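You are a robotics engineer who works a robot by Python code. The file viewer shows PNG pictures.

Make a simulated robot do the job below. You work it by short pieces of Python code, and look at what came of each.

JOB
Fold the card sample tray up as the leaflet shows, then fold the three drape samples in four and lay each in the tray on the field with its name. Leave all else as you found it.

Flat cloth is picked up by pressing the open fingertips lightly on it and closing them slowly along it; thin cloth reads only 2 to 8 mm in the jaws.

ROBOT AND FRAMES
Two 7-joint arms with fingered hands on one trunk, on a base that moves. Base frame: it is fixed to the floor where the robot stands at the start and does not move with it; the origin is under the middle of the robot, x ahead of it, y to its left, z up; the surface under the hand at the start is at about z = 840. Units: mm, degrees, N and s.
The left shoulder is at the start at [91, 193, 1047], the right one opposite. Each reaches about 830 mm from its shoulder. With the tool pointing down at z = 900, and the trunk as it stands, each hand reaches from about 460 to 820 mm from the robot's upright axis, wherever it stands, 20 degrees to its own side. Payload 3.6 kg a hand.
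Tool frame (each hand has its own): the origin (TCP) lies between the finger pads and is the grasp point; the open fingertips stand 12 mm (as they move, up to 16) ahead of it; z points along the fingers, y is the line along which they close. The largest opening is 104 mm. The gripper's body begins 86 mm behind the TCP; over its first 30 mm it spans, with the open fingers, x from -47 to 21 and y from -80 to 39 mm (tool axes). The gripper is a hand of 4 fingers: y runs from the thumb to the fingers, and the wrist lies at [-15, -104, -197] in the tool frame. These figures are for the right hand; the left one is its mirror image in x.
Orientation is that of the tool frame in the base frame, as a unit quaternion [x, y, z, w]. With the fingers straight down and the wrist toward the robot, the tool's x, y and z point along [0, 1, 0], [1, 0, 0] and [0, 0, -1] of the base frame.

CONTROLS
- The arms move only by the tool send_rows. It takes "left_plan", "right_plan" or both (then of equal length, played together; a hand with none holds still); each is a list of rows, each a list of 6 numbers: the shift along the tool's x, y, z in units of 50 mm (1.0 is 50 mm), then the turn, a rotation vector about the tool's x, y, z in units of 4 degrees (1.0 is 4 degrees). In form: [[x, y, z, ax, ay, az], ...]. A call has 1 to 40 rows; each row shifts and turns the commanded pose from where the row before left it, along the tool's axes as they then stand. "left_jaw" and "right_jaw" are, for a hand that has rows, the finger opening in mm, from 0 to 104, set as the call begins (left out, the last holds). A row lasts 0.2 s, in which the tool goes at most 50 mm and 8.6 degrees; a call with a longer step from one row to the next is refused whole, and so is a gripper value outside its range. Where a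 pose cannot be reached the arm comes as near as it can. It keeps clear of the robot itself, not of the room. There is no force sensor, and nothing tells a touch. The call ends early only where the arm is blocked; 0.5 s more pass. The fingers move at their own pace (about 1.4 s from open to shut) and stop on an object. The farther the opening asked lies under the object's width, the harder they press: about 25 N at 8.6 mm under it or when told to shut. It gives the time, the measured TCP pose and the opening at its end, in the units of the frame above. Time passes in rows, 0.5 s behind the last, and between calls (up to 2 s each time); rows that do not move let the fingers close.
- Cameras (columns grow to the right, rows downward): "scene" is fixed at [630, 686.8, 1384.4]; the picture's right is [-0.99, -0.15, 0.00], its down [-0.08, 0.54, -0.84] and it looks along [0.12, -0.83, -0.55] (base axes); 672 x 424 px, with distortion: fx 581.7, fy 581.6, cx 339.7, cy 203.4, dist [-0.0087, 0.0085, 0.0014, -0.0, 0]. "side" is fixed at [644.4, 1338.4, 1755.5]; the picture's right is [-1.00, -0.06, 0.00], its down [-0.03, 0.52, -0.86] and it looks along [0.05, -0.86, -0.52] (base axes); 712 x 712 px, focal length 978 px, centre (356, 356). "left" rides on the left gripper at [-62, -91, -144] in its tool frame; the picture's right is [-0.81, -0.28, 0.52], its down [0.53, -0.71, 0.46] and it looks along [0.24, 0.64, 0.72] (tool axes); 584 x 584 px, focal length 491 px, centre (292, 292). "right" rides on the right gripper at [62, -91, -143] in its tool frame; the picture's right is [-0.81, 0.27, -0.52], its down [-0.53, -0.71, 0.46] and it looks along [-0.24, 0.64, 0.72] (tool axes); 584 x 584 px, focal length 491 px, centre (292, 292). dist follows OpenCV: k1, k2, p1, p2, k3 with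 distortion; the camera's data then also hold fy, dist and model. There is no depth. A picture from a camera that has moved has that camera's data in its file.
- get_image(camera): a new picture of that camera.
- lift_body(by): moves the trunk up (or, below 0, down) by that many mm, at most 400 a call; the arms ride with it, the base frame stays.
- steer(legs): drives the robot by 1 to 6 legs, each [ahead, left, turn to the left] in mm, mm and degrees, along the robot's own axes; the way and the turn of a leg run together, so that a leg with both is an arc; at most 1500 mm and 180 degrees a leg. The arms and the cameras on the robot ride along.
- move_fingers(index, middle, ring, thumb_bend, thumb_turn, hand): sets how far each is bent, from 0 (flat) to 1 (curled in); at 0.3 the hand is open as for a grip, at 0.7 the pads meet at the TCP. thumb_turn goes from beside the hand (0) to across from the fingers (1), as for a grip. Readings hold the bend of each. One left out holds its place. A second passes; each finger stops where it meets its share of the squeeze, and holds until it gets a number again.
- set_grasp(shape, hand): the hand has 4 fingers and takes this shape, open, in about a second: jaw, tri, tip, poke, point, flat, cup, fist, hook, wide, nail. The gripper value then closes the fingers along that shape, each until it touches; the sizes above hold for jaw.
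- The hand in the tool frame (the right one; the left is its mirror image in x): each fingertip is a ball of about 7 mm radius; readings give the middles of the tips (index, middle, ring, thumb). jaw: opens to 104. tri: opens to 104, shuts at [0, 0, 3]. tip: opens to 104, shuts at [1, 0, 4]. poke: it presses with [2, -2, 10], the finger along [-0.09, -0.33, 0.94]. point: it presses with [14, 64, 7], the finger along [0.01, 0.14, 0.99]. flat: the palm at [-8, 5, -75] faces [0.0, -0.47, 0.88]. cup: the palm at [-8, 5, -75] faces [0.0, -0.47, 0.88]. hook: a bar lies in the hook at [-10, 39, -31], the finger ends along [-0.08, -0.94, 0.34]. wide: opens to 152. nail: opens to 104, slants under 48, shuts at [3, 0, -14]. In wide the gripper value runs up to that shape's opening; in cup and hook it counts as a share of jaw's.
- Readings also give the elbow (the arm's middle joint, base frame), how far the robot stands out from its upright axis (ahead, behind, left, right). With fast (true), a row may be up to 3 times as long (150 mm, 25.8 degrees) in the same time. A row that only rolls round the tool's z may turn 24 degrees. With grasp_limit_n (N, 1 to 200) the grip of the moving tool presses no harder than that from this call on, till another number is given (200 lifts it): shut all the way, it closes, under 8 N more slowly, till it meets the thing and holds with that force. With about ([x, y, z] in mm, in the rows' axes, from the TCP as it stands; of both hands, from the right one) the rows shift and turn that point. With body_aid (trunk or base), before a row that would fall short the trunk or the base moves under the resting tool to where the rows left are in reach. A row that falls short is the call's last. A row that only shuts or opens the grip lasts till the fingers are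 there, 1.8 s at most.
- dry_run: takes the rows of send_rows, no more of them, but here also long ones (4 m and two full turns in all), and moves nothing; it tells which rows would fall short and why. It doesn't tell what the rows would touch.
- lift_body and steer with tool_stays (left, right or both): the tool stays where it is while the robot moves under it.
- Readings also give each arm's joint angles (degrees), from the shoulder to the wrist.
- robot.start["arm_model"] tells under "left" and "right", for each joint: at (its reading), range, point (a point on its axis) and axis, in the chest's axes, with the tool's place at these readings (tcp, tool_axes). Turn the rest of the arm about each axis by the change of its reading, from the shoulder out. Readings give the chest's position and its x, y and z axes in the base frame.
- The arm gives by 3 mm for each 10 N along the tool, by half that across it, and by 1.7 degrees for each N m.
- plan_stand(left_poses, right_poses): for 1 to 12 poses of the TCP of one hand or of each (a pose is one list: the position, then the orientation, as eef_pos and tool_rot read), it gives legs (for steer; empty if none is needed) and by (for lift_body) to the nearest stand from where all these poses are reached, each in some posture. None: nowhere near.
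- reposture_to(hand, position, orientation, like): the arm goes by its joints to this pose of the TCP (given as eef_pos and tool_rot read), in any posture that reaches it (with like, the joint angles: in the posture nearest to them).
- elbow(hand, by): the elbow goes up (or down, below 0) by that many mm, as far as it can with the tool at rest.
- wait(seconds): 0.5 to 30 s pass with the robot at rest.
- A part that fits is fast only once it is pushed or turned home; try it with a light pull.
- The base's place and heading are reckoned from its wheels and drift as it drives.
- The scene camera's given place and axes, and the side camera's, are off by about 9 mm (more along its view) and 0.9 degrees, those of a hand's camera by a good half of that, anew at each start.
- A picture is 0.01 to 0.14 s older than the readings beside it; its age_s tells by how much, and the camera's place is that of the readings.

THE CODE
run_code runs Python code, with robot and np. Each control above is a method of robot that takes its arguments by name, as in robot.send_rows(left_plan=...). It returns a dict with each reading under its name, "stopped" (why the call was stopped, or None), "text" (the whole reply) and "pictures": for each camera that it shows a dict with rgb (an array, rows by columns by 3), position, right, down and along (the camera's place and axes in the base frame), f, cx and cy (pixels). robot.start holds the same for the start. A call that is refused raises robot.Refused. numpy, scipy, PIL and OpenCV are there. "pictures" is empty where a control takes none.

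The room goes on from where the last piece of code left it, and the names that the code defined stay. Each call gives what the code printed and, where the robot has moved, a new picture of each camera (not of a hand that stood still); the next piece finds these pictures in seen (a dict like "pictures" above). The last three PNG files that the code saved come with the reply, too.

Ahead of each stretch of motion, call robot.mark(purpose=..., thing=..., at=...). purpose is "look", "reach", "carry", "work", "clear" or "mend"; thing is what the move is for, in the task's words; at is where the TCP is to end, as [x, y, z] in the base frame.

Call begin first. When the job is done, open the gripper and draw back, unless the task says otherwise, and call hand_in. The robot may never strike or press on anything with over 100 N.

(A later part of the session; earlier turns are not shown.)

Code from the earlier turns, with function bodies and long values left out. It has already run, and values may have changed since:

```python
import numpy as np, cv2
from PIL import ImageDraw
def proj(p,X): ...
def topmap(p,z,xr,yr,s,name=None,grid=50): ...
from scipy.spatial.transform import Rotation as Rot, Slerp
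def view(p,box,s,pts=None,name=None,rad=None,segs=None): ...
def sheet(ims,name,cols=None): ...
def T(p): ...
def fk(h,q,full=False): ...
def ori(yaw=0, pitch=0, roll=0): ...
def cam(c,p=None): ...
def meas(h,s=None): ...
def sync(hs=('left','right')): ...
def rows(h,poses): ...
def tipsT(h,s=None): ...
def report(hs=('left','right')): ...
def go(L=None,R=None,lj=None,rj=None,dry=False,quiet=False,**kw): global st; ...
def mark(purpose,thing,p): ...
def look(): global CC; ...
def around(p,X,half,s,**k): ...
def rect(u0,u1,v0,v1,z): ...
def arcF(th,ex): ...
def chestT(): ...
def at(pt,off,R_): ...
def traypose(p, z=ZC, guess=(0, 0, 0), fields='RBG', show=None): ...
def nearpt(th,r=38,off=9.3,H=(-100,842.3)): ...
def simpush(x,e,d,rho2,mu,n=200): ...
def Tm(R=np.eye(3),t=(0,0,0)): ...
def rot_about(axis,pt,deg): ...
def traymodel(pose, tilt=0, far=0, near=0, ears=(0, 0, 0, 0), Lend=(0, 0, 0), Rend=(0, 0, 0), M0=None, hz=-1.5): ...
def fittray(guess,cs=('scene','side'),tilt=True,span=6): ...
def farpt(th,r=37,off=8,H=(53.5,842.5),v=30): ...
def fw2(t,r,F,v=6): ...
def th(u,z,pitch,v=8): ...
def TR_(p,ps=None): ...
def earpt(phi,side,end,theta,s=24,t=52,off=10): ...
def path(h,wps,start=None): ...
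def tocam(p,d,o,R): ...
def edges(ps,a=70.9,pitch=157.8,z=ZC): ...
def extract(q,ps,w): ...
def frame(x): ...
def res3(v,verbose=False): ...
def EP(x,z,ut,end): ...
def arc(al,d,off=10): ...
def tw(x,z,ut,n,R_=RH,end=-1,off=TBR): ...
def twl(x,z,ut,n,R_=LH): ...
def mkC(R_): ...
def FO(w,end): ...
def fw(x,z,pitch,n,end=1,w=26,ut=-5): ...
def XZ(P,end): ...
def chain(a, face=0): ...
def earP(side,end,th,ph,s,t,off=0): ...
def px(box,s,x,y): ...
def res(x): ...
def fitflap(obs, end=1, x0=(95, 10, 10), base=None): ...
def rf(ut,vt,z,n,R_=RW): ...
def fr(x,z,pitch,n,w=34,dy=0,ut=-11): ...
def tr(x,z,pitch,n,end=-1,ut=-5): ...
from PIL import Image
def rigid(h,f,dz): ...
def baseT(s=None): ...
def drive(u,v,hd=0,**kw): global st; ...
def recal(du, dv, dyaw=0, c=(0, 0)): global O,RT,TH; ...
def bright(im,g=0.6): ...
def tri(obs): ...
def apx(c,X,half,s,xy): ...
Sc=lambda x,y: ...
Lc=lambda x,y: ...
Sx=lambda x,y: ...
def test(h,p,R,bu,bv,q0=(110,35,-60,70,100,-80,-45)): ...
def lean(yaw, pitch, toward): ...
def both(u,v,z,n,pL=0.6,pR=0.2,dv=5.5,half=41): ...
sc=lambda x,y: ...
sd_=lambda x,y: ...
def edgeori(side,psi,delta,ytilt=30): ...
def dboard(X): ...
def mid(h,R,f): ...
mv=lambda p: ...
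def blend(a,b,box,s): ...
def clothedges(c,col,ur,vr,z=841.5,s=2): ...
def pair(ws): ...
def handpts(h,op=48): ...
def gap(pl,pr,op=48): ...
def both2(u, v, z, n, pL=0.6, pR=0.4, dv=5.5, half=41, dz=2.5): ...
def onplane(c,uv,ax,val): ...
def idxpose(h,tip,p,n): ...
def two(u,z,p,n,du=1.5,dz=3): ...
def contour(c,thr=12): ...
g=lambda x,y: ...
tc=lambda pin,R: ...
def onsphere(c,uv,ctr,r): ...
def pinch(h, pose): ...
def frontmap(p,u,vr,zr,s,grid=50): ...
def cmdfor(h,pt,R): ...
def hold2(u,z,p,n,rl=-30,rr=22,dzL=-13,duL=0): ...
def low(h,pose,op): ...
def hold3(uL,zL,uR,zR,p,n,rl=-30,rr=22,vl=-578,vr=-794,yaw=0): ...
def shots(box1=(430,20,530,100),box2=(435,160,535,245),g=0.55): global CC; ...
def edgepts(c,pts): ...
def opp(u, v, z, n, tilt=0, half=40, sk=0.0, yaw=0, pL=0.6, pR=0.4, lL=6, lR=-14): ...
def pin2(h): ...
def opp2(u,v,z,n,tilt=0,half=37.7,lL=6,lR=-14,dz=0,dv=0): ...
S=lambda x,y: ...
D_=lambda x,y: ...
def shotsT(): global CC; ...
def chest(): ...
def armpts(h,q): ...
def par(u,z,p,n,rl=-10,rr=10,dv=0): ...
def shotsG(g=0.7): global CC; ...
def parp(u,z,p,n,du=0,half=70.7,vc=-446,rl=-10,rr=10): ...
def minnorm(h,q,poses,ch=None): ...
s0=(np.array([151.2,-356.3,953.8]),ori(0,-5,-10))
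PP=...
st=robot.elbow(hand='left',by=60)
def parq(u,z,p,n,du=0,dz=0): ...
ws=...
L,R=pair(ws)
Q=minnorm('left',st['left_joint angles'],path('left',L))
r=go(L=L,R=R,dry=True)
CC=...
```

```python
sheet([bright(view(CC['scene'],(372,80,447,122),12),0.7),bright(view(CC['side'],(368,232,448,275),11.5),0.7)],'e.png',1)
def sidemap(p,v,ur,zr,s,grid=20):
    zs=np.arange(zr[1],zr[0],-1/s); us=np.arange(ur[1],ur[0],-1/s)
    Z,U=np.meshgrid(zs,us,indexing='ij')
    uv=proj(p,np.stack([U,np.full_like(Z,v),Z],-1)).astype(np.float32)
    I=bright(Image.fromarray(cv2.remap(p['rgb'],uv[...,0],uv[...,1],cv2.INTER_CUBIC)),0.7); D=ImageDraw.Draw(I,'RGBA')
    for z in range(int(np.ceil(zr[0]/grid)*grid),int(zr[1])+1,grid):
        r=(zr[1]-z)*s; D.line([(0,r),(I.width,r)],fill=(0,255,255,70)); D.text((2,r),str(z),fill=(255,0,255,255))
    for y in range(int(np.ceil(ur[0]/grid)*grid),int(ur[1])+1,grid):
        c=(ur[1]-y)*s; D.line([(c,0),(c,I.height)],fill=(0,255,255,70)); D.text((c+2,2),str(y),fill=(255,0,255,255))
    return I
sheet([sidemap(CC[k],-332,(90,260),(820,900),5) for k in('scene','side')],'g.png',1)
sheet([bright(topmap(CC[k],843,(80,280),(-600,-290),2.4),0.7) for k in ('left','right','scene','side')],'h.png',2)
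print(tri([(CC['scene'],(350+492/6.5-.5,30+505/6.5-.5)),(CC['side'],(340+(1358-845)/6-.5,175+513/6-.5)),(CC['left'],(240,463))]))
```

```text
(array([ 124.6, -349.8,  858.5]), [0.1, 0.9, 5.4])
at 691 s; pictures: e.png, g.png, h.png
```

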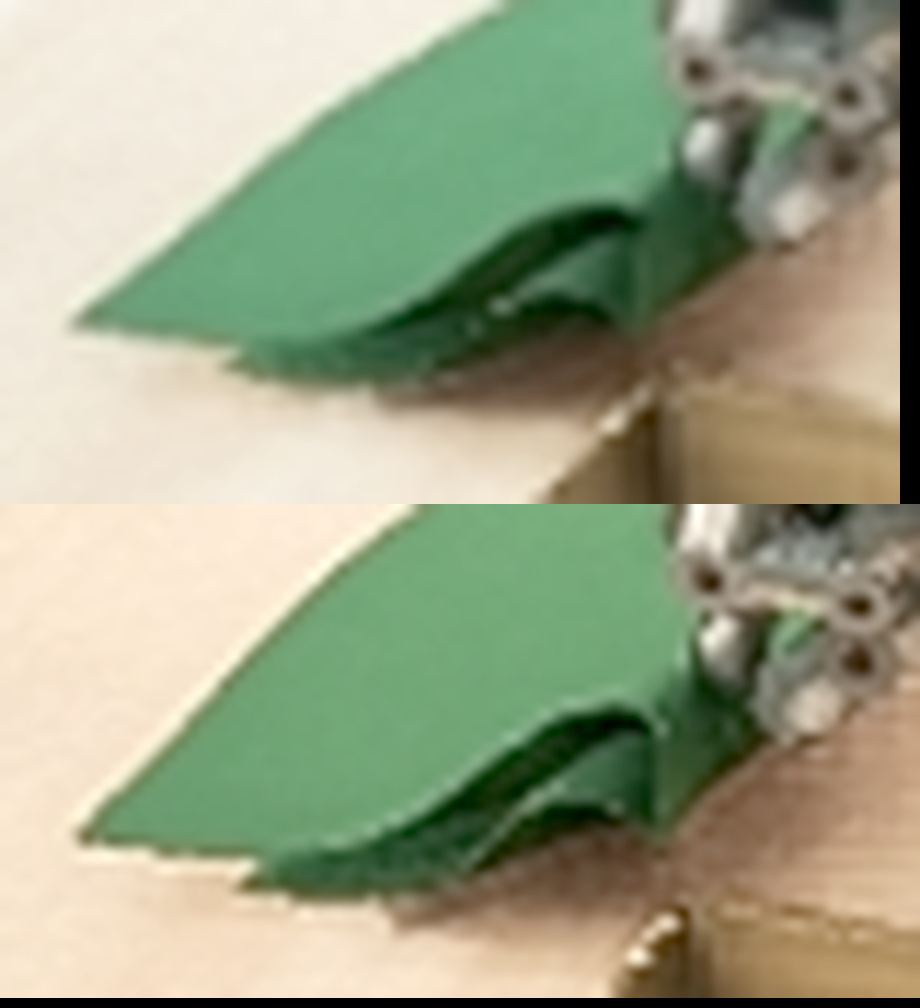

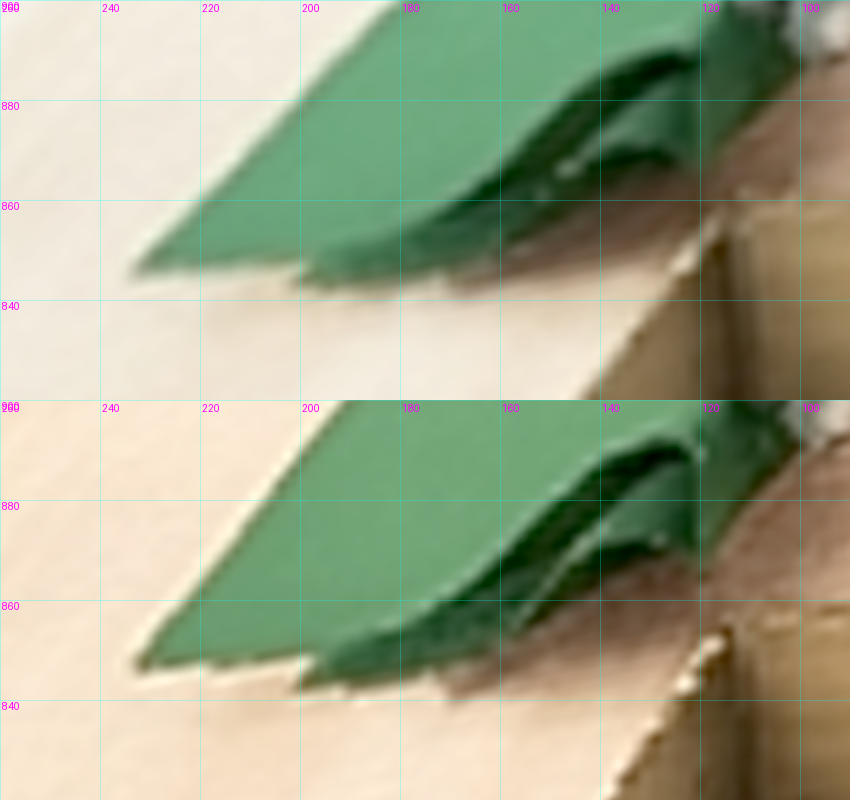

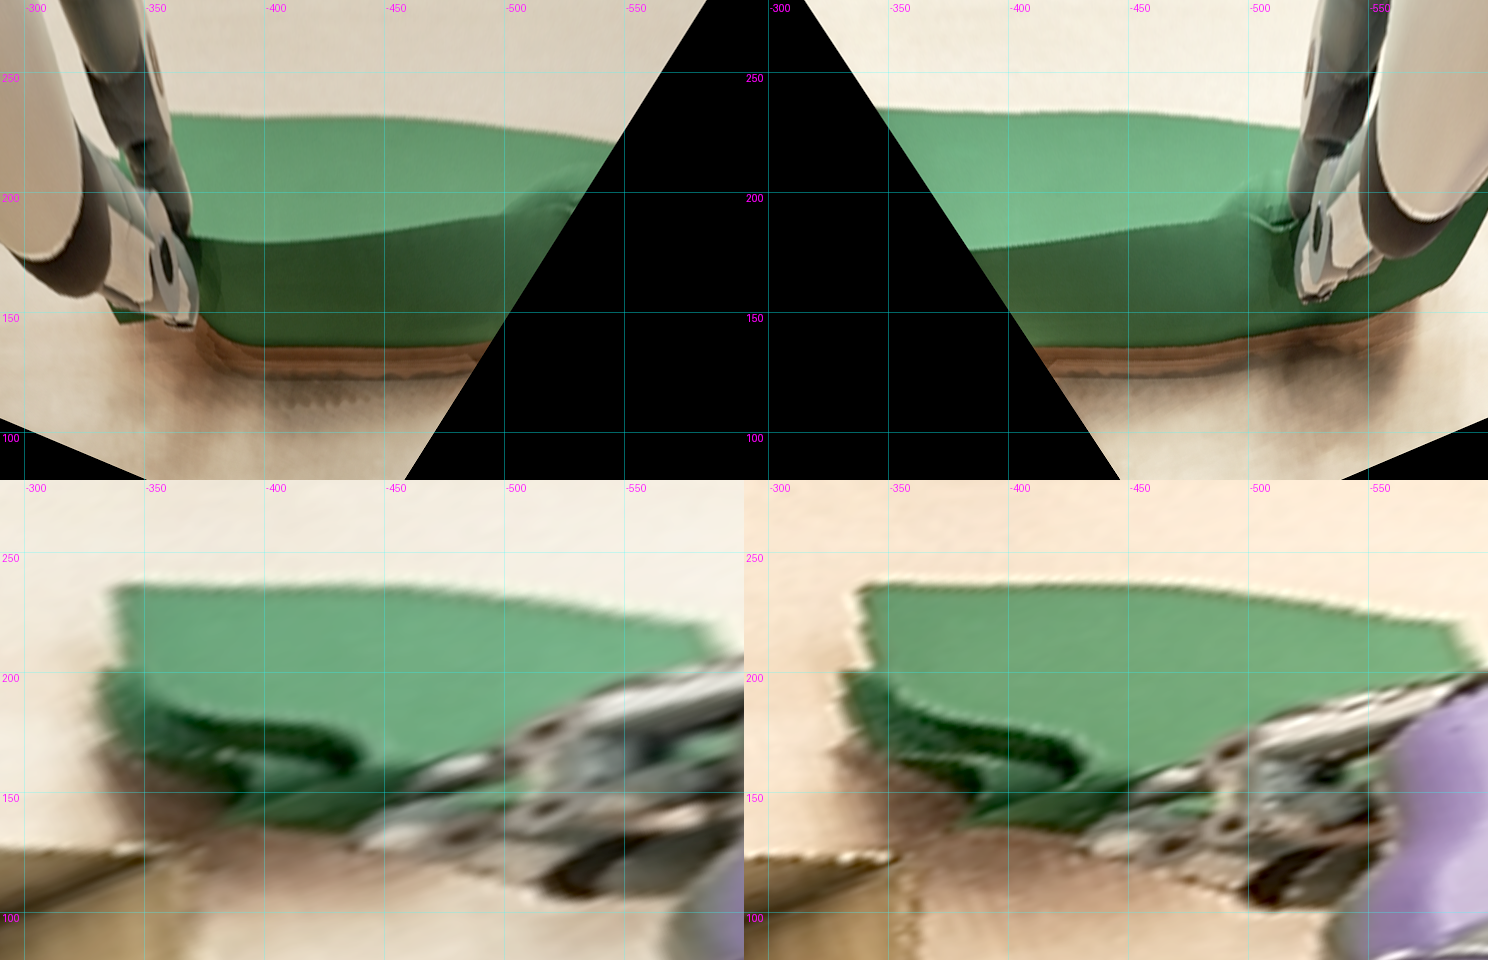

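```python
BL=np.array([-5.3,-1.6,-4.2]); BR=np.array([-0.3,7.9,2.6])
print(pin2('left'),pin2('right'))
ws=[parq(117,868,-28,3,-11,-4),parq(106,863,-26,2,-13,-6),parq(94,860,-24,3,-14,-5.5)]
L,R=pair(ws)
print([low('left',w[:2],0)[0]+BL[2] for w in L],[low('right',w[:2],0)[0]+BR[2] for w in R])
Q=minnorm('left',st['left_joint angles'],path('left',L)); print(Q[-1].round(0),armpts('left',Q[-1])[0][3:7])
r=go(L=L,R=R,dry=True)
def shotsG2():
    global CC
    CC=look()
    sheet([bright(view(CC['scene'],(372,60,472,125),8.5),0.7),bright(view(CC['side'],(368,210,472,280),8.2),0.7)],'e.png')
    sheet([bright(Image.fromarray(CC[k]['rgb']).resize((876,876),Image.LANCZOS),0.7) for k in('left','right')],'g.png')
    sheet([bright(topmap(CC[k],843,(50,250),(-600,-290),2.4),0.7) for k in ('left','right','scene','side')],'h.png',2)
if 'every row' in r['text']:
    go(L=L,R=R)
    shotsG2()
```

```text
[ 118.66426277 -376.02721     879.24068374] [ 129.35655631 -517.49938284  878.48152347]
[np.float64(852.4), np.float64(845.5999999999999), np.float64(843.3)] [np.float64(856.9), np.float64(852.1), np.float64(849.3000000000001)]
[116.  46. -91. 134.  18. -80.  96.] [array([-119.,  -36., 1007.]), array([ -88., -127., 1000.]), array([ -81., -322.,  996.]), array([ -34., -330.,  970.])]
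left rows 8 max step [7. 1.]
right rows 8 max step [5.5 1. ]
every row is in reach
left fingertips at the last pose, as now bent (base frame): [[584.0, -564.0, 858.0], [559.0, -533.0, 910.0], [562.0, -515.0, 913.0], [571.0, -557.0, 852.0]]
right fingertips at the last pose, as now bent (base frame): [[546.0, -699.0, 862.0], [510.0, -711.0, 914.0], [501.0, -726.0, 917.0], [533.0, -699.0, 856.0]]
t 696.7 stopped None
left pos [  86.3 -374.7  858.2] err [-5.7 -3.2 -4.8] rot err [-0.  -0.5  0.4] open 0.1 q [115.2, 44.9, -92.0, 134.5, 16.2, -81.5, 97.5]
   tips [[94.4, -377.8, 857.3], [60.5, -356.0, 909.4], [56.9, -338.4, 911.8], [80.6, -375.4, 851.5]] tool [[-2.4, 7.0, 4.7], [8.6, -2.1, -59.6], [25.3, -4.2, -66.3], [0.0, -7.9, 3.8]]
right pos [  99.1 -519.9  864. ] err [-1.8  6.5  1.8] rot err [ 0.2 -0.   0.6] open 0.0 q [116.9, 52.3, -91.7, 133.4, 19.2, -72.5, 94.0]
   tips [[103.7, -515.9, 862.8], [74.2, -539.5, 914.5], [70.8, -556.1, 917.0], [92.7, -520.7, 856.9]] tool [[3.4, 3.8, 3.7], [-9.0, -2.3, -58.9], [-24.7, -4.5, -65.5], [-1.4, -8.7, 3.7]]
>> left joints allow a turn about the tool's z of: [80.0, -80.0]
>> right joints allow a turn about the tool's z of: [90.0, -70.0]
at 697 s; pictures: scene, right, left, side, e.png, g.png, h.png
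```

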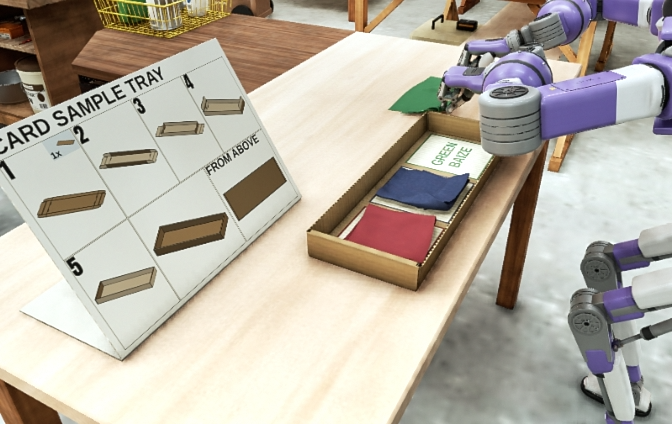

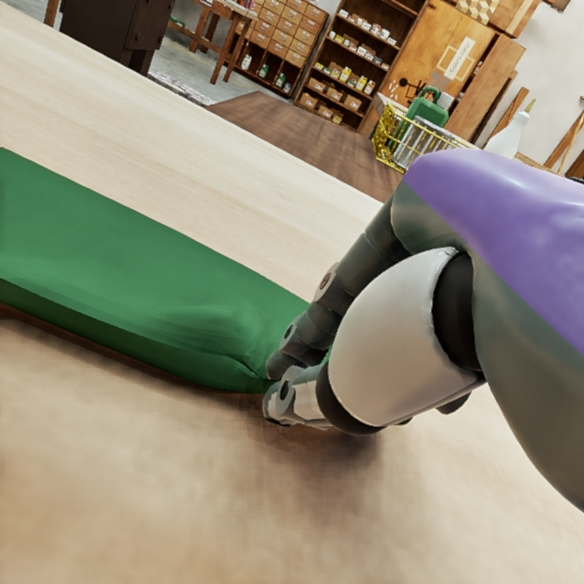

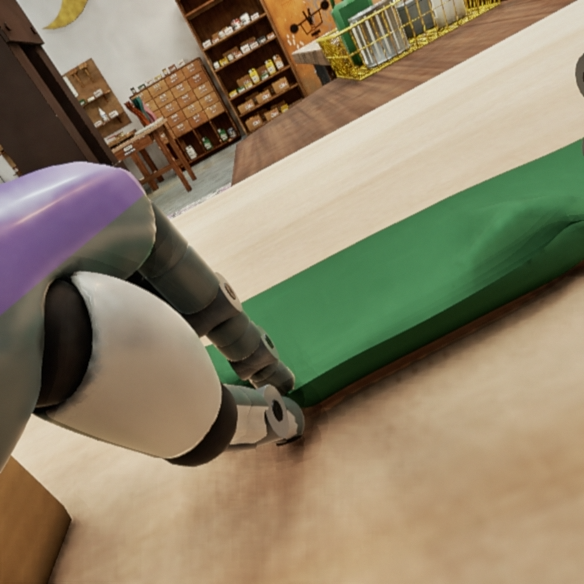

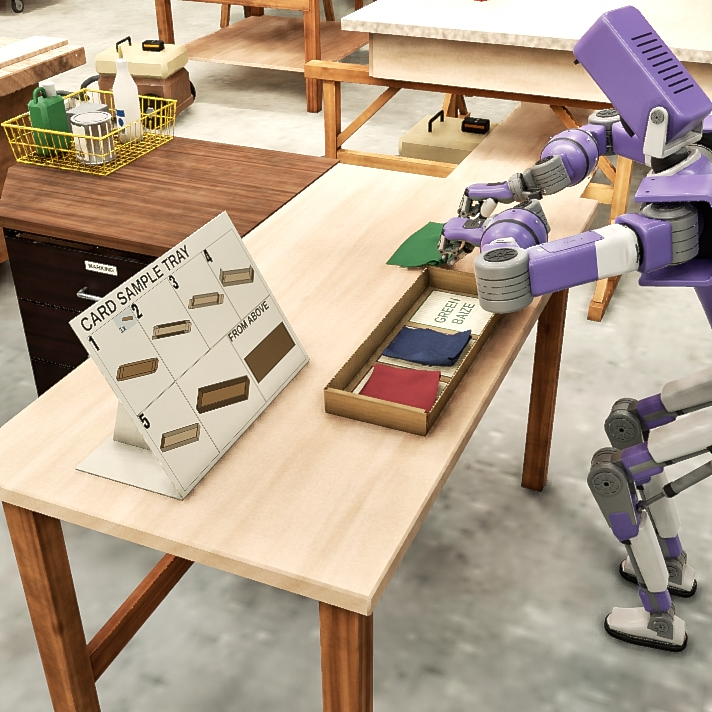

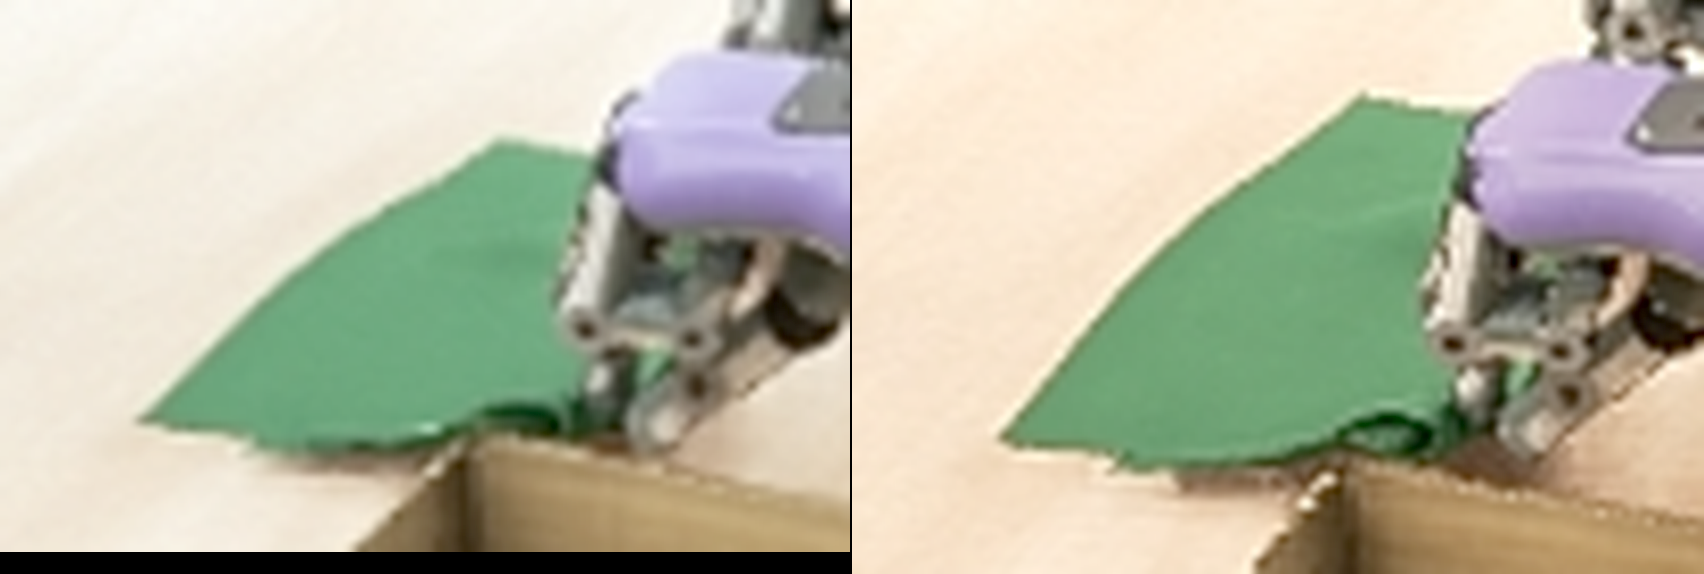

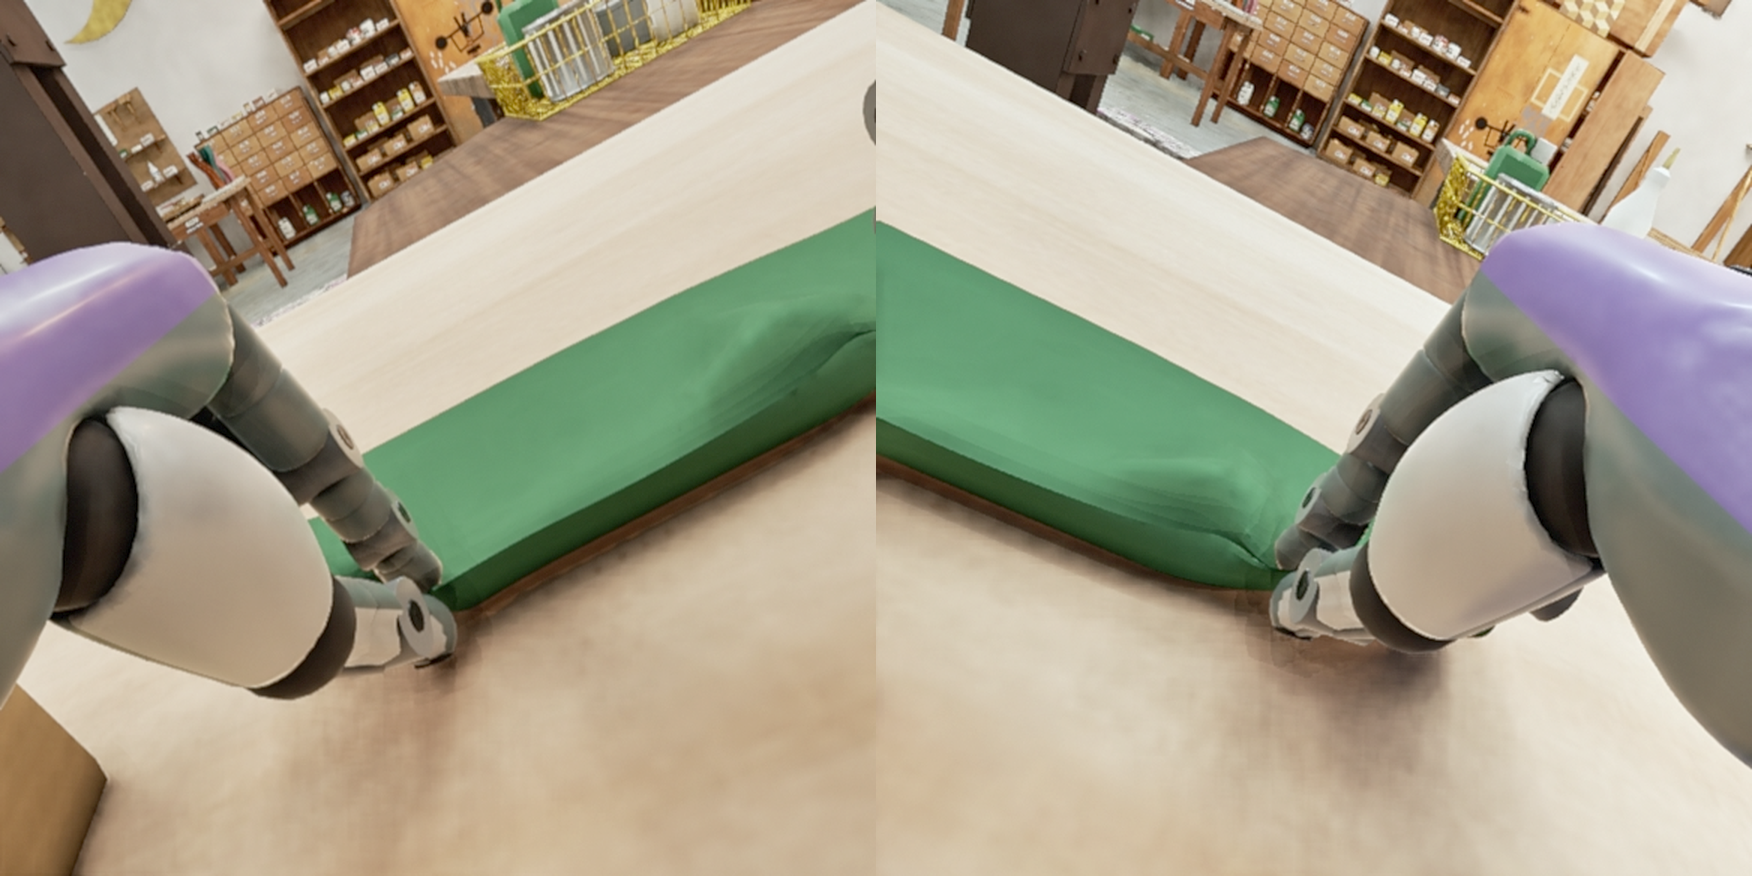

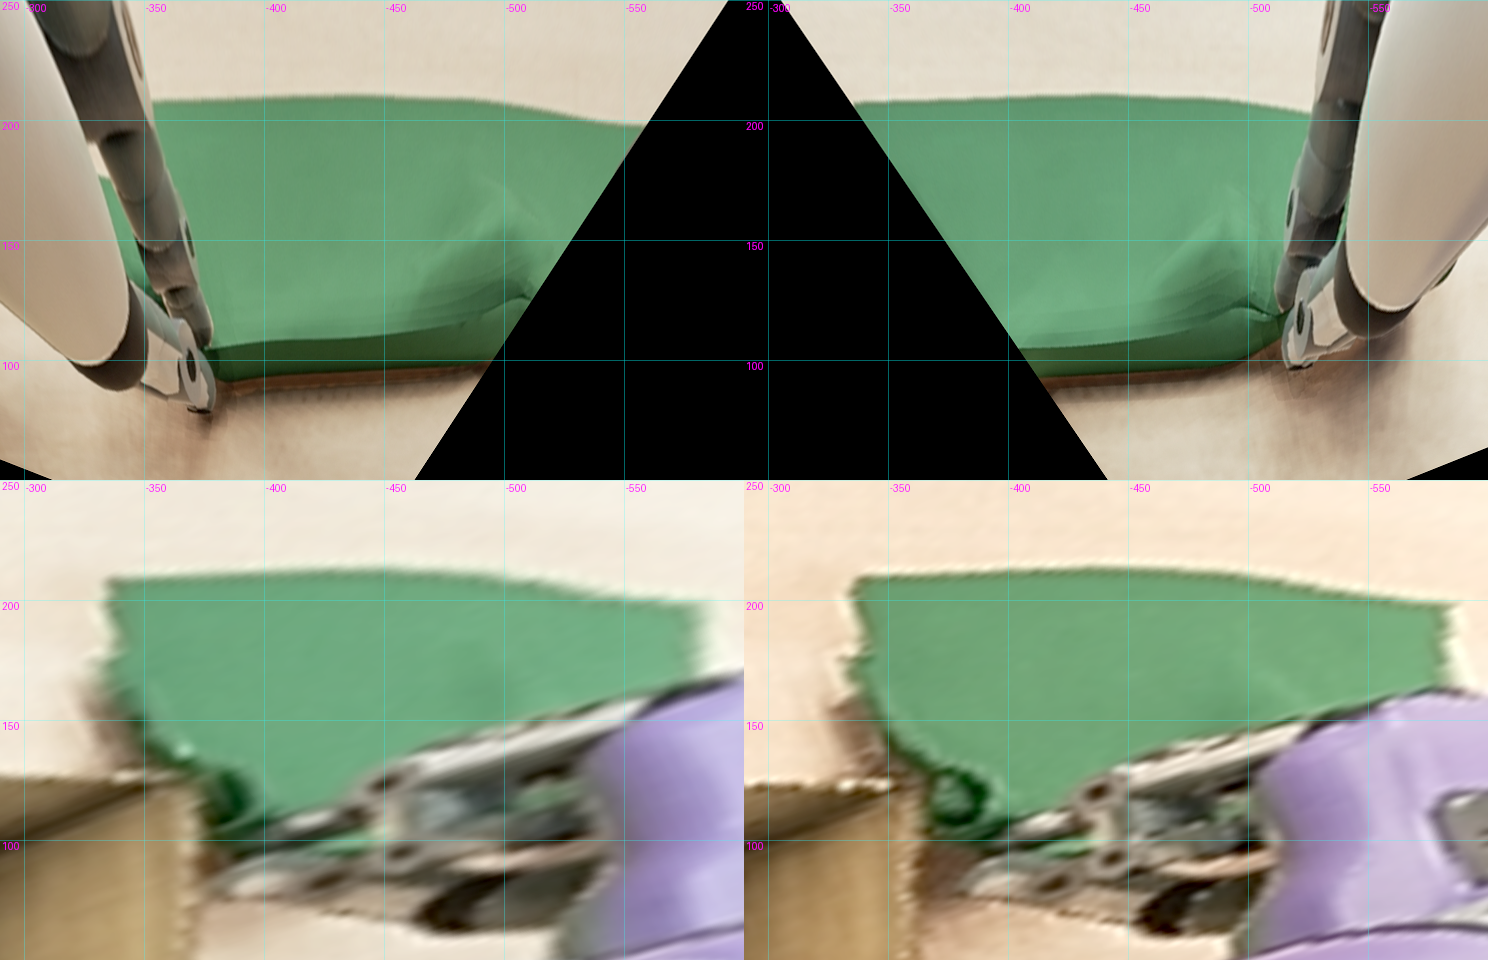

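```python
BL=np.array([-6,-2,-3.5]); BR=np.array([-1,7,1])
ws=[parq(88,885,-19,3,-10,-2),parq(72,935,-8,4,-4,2),parq(50,972,3,4,0,5),parq(42,982,8,2,0,6)]
L,R=pair(ws)
Q=minnorm('left',st['left_joint angles'],path('left',L)); print(Q[-1].round(0),[armpts('left',q)[0][3][2] for q in Q])
r=go(L=L,R=R,dry=True)
if 'every row' in r['text']:
    mark('mend','green sample',R[-1][0])
    go(L=L,R=R)
    CC=look()
    sheet([bright(view(CC['scene'],(410,15,520,125),7.5),0.7),bright(view(CC['side'],(410,160,525,280),7),0.7)],'e.png')
    sheet([bright(Image.fromarray(CC[k]['rgb']).resize((876,876),Image.LANCZOS),0.7) for k in('left','right')],'g.png')
```

```text
[137.  40. -74. 115.  82. -92.  79.] [np.float64(1014.0), np.float64(1022.0), np.float64(1030.0), np.float64(1041.0), np.float64(1052.0), np.float64(1062.0), np.float64(1072.0), np.float64(1080.0), np.float64(1087.0), np.float64(1094.0), np.float64(1099.0), np.float64(1103.0), np.float64(1106.0)]
left rows 13 max step [14.8  2.8]
right rows 13 max step [14.2  2.8]
every row is in reach
left fingertips at the last pose, as now bent (base frame): [[541.0, -548.0, 985.0], [547.0, -528.0, 1047.0], [552.0, -511.0, 1052.0], [528.0, -541.0, 988.0]]
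right fingertips at the last pose, as now bent (base frame): [[492.0, -680.0, 983.0], [486.0, -703.0, 1043.0], [479.0, -718.0, 1047.0], [478.0, -680.0, 984.0]]
t 700.1 stopped None
left pos [  42.9 -373.   989.9] err [-7.1 -1.9 -5.4] rot err [-0.1 -0.3  0.4] open 0.1 q [135.3, 40.0, -73.2, 117.3, 80.2, -92.5, 80.8]
   tips [[48.2, -375.8, 985.7], [48.4, -354.0, 1046.8], [46.7, -336.4, 1050.8], [34.6, -373.7, 987.2]] tool [[-2.2, 5.8, 3.9], [8.6, -2.1, -59.6], [25.3, -4.2, -66.3], [0.0, -7.9, 3.8]]
right pos [  44.7 -519.8  987.2] err [-0.5  5.7  1.9] rot err [ 0.5 -0.1  0.8] open 0.0 q [140.2, 47.2, -79.9, 118.5, 84.1, -85.8, 75.7]
   tips [[48.0, -515.7, 983.7], [50.5, -539.3, 1043.2], [49.0, -556.0, 1047.1], [35.9, -520.8, 984.9]] tool [[3.4, 3.8, 3.7], [-9.0, -2.3, -58.9], [-24.7, -4.5, -65.5], [-1.5, -8.4, 3.3]]
>> left joints allow a turn about the tool's z of: [180.0, -140.0]
>> right joints allow a turn about the tool's z of: [140.0, -180.0]
at 700 s; pictures: scene, right, left, side, e.png, g.png
```

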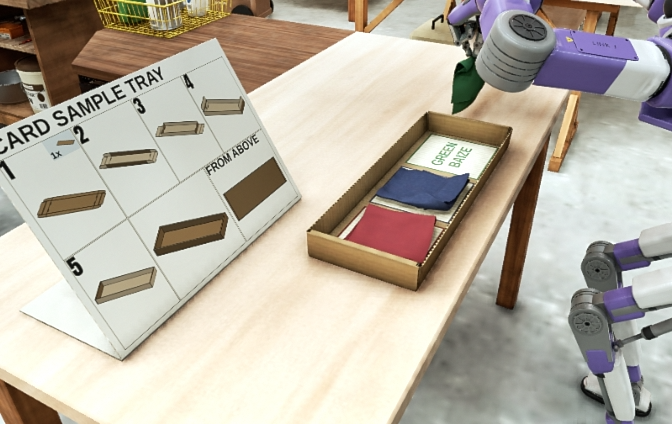

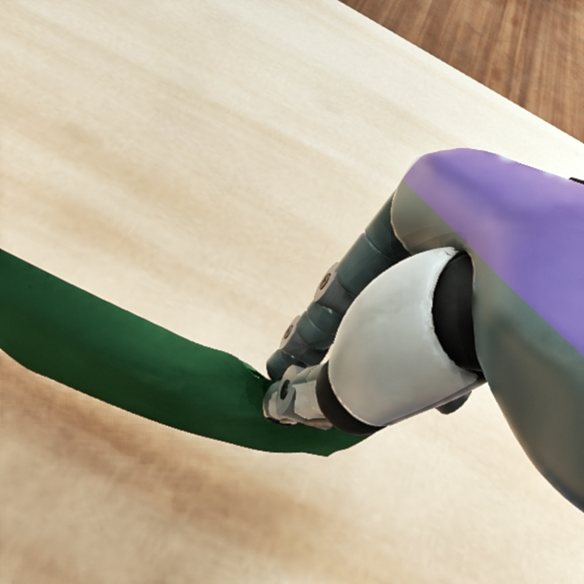

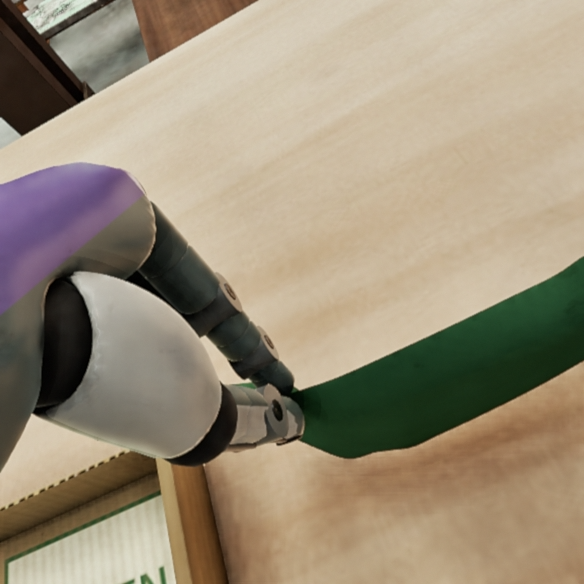

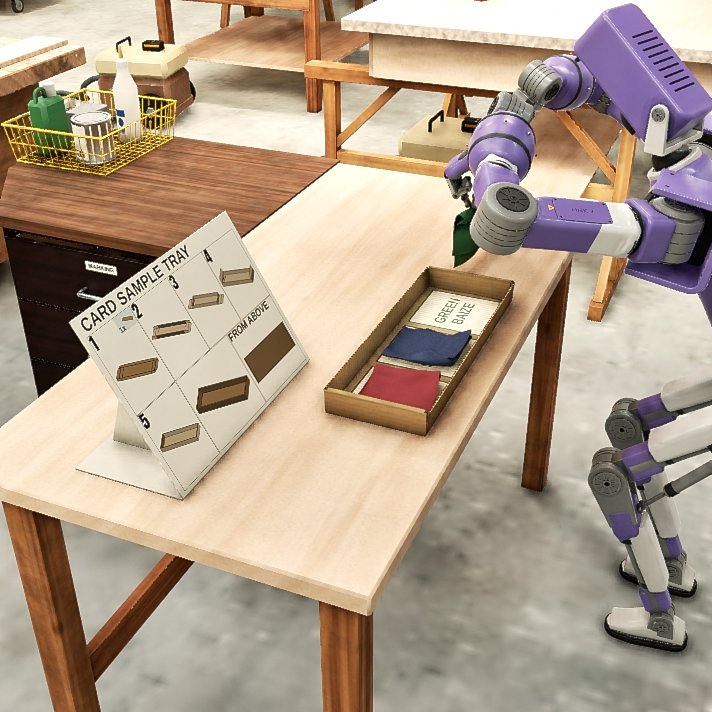

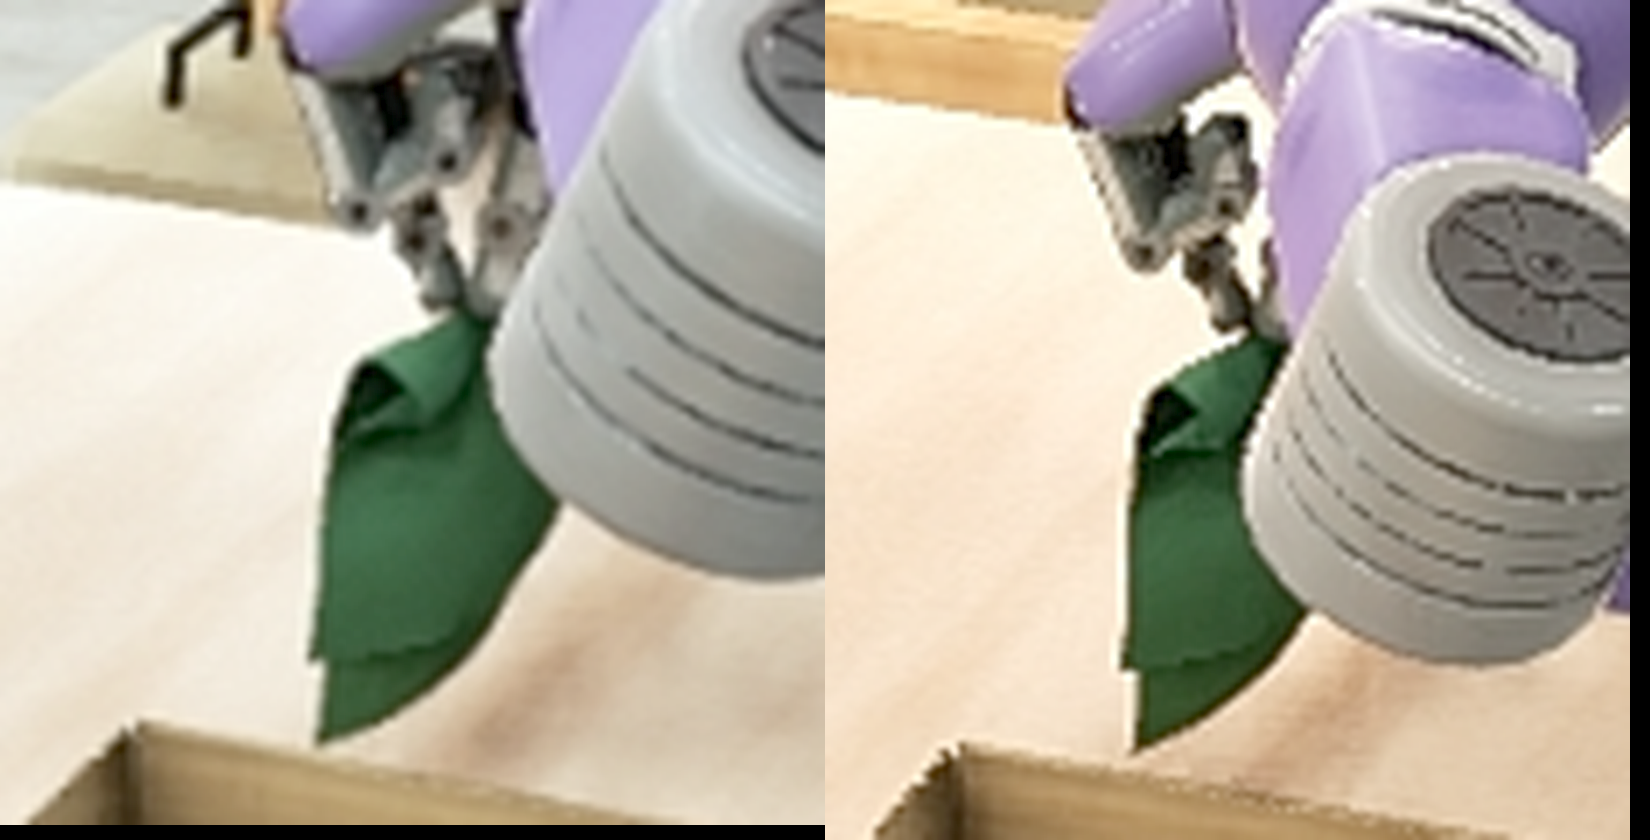

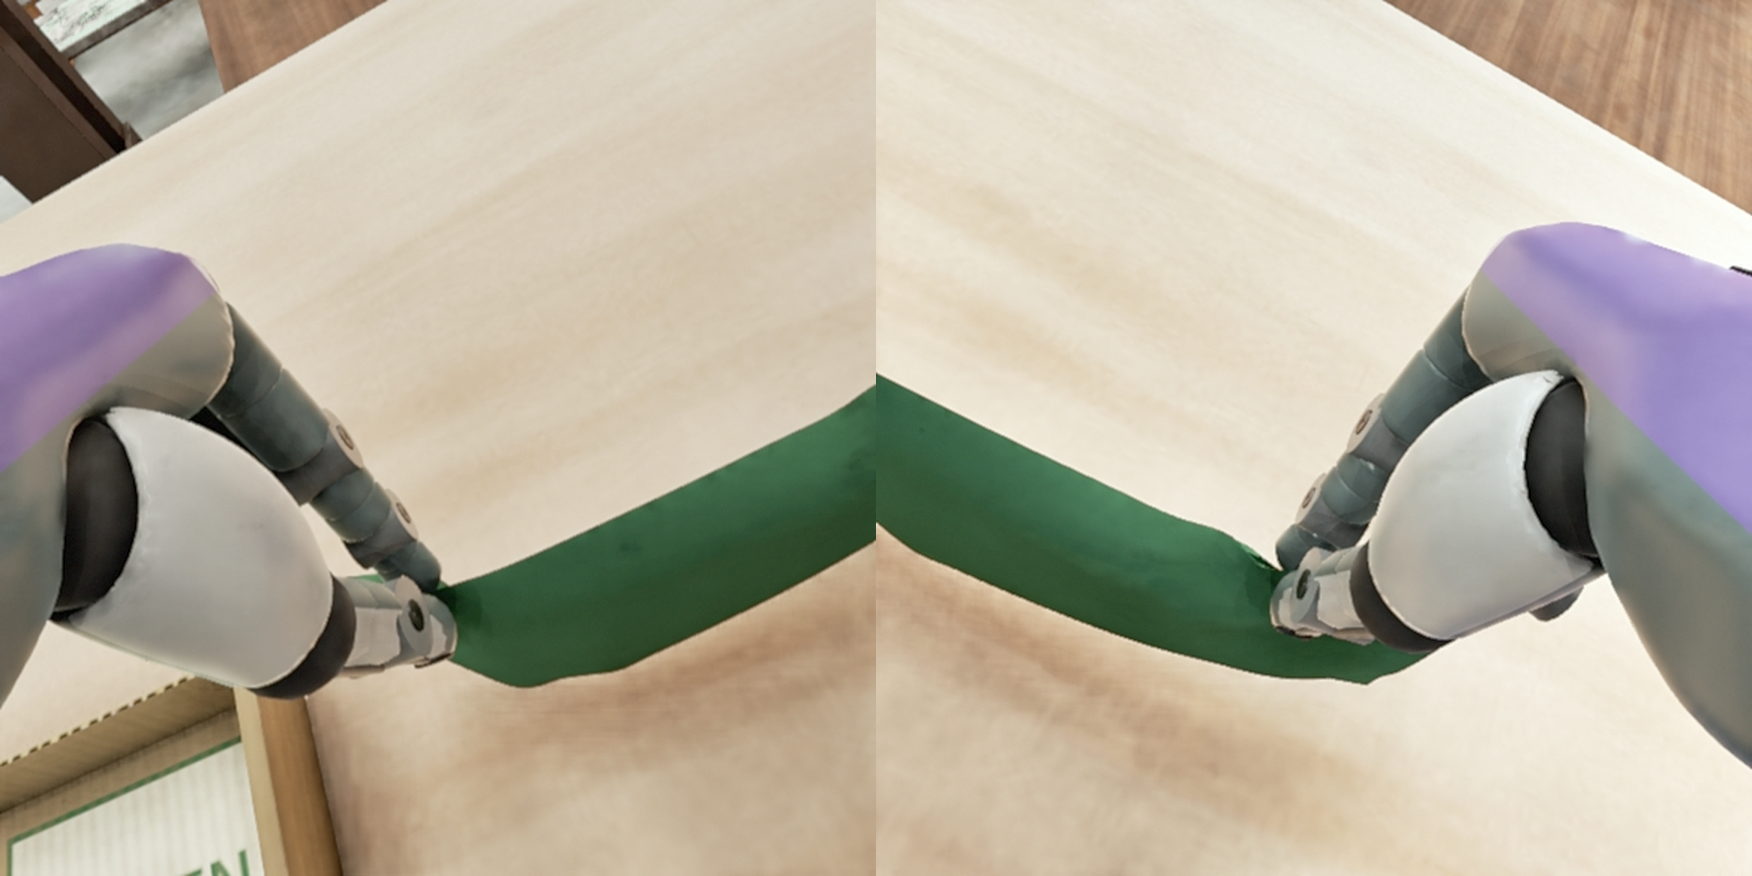

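```python
a=(410+318/7.5-.5,15+745/7.5-.5); b=(410+(1135-825)/7-.5,160+752/7-.5)
print(tri([(CC['scene'],a),(CC['side'],b)]))
for v in (-340,-355,-370,-385): print(onplane('scene',a,1,v),onplane('side',b,1,v))
ws=[parq(62,964,13,2,0,5),parq(100,946,18,3,2,4),parq(140,920,23,3,5,3),parq(175,895,28,3,8,2),parq(198,877,31,3,10,0)]
L,R=pair(ws)
r=go(L=L,R=R,dry=True)
```

```text
(array([  65.6, -361.3,  850.1]), [0.0, 0.0])
[  59.3 -340.   859.8] [  59.1 -340.   860.9]
[  63.7 -355.   853. ] [  63.7 -355.   853.3]
[  68.1 -370.   846.1] [  68.4 -370.   845.7]
[  72.5 -385.   839.3] [  73.  -385.   838.1]
left rows 14 max step [17.1  2.5]
right rows 14 max step [16.1  2.5]
every row is in reach
left fingertips at the last pose, as now bent (base frame): [[692.0, -603.0, 874.0], [721.0, -591.0, 930.0], [728.0, -574.0, 935.0], [681.0, -597.0, 881.0]]
right fingertips at the last pose, as now bent (base frame): [[634.0, -729.0, 875.0], [651.0, -760.0, 930.0], [645.0, -776.0, 934.0], [622.0, -730.0, 881.0]]
at 700 s; pictures: scene, side
```

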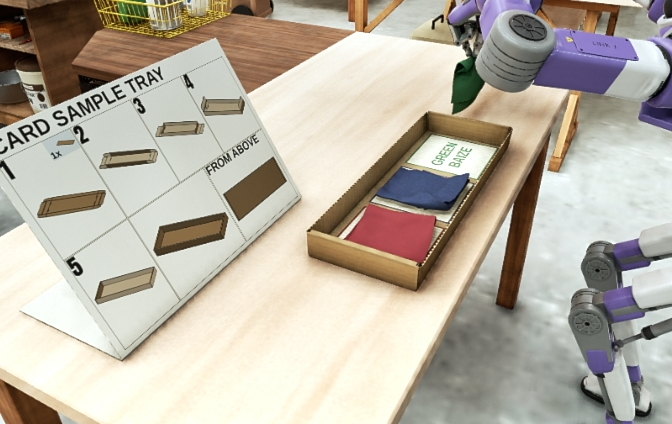

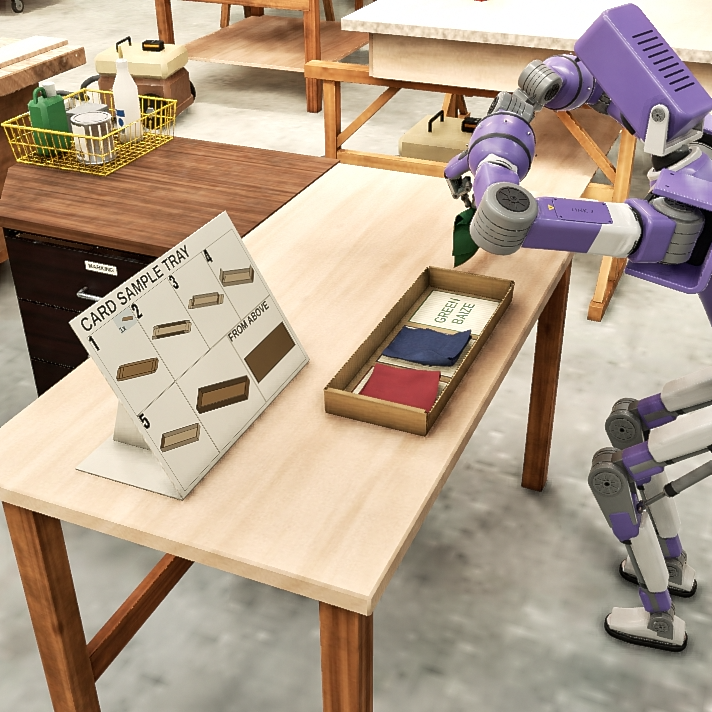

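```python
ws=[parq(64,970,13,2,0,4),parq(105,952,18,3,2,3),parq(135,932,22,3,4,3)]
L,R=pair(ws)
mark('work','green sample',(198,-516,877))
go(L=L,R=R)
CC=look()
sheet([bright(view(CC['scene'],(390,30,500,130),7.5),0.7),bright(view(CC['side'],(390,175,505,285),7),0.7)],'e.png')
sheet([bright(Image.fromarray(CC[k]['rgb']).resize((876,876),Image.LANCZOS),0.7) for k in('left','right')],'g.png')
```

```text
t 702.6 stopped None
left pos [ 140.1 -373.5  937.7] err [-5.8 -2.4 -4. ] rot err [ 0.  -0.8 -0. ] open 0.1 q [130.4, 28.7, -77.8, 83.1, 84.2, -89.0, 59.2]
   tips [[144.3, -376.3, 932.4], [158.8, -354.7, 991.8], [158.2, -337.0, 996.0], [131.4, -374.1, 937.1]] tool [[-2.2, 5.8, 3.9], [8.6, -2.1, -59.6], [25.3, -4.2, -66.3], [0.0, -7.9, 3.8]]
right pos [ 136.6 -517.6  937.5] err [-0.5  7.9  2.9] rot err [ 0.3 -0.2  0.8] open 0.0 q [133.0, 33.8, -82.1, 84.7, 88.6, -86.2, 55.6]
   tips [[139.0, -513.5, 933.3], [155.7, -536.7, 990.6], [155.3, -553.4, 994.9], [127.6, -518.6, 937.4]] tool [[3.4, 3.8, 3.7], [-9.0, -2.3, -58.9], [-24.7, -4.5, -65.5], [-1.5, -8.4, 3.3]]
>> left joints allow a turn about the tool's z of: [100.0, -80.0]
>> right joints allow a turn about the tool's z of: [80.0, -100.0]
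at 706 s; pictures: scene, right, left, side, e.png, g.png
```

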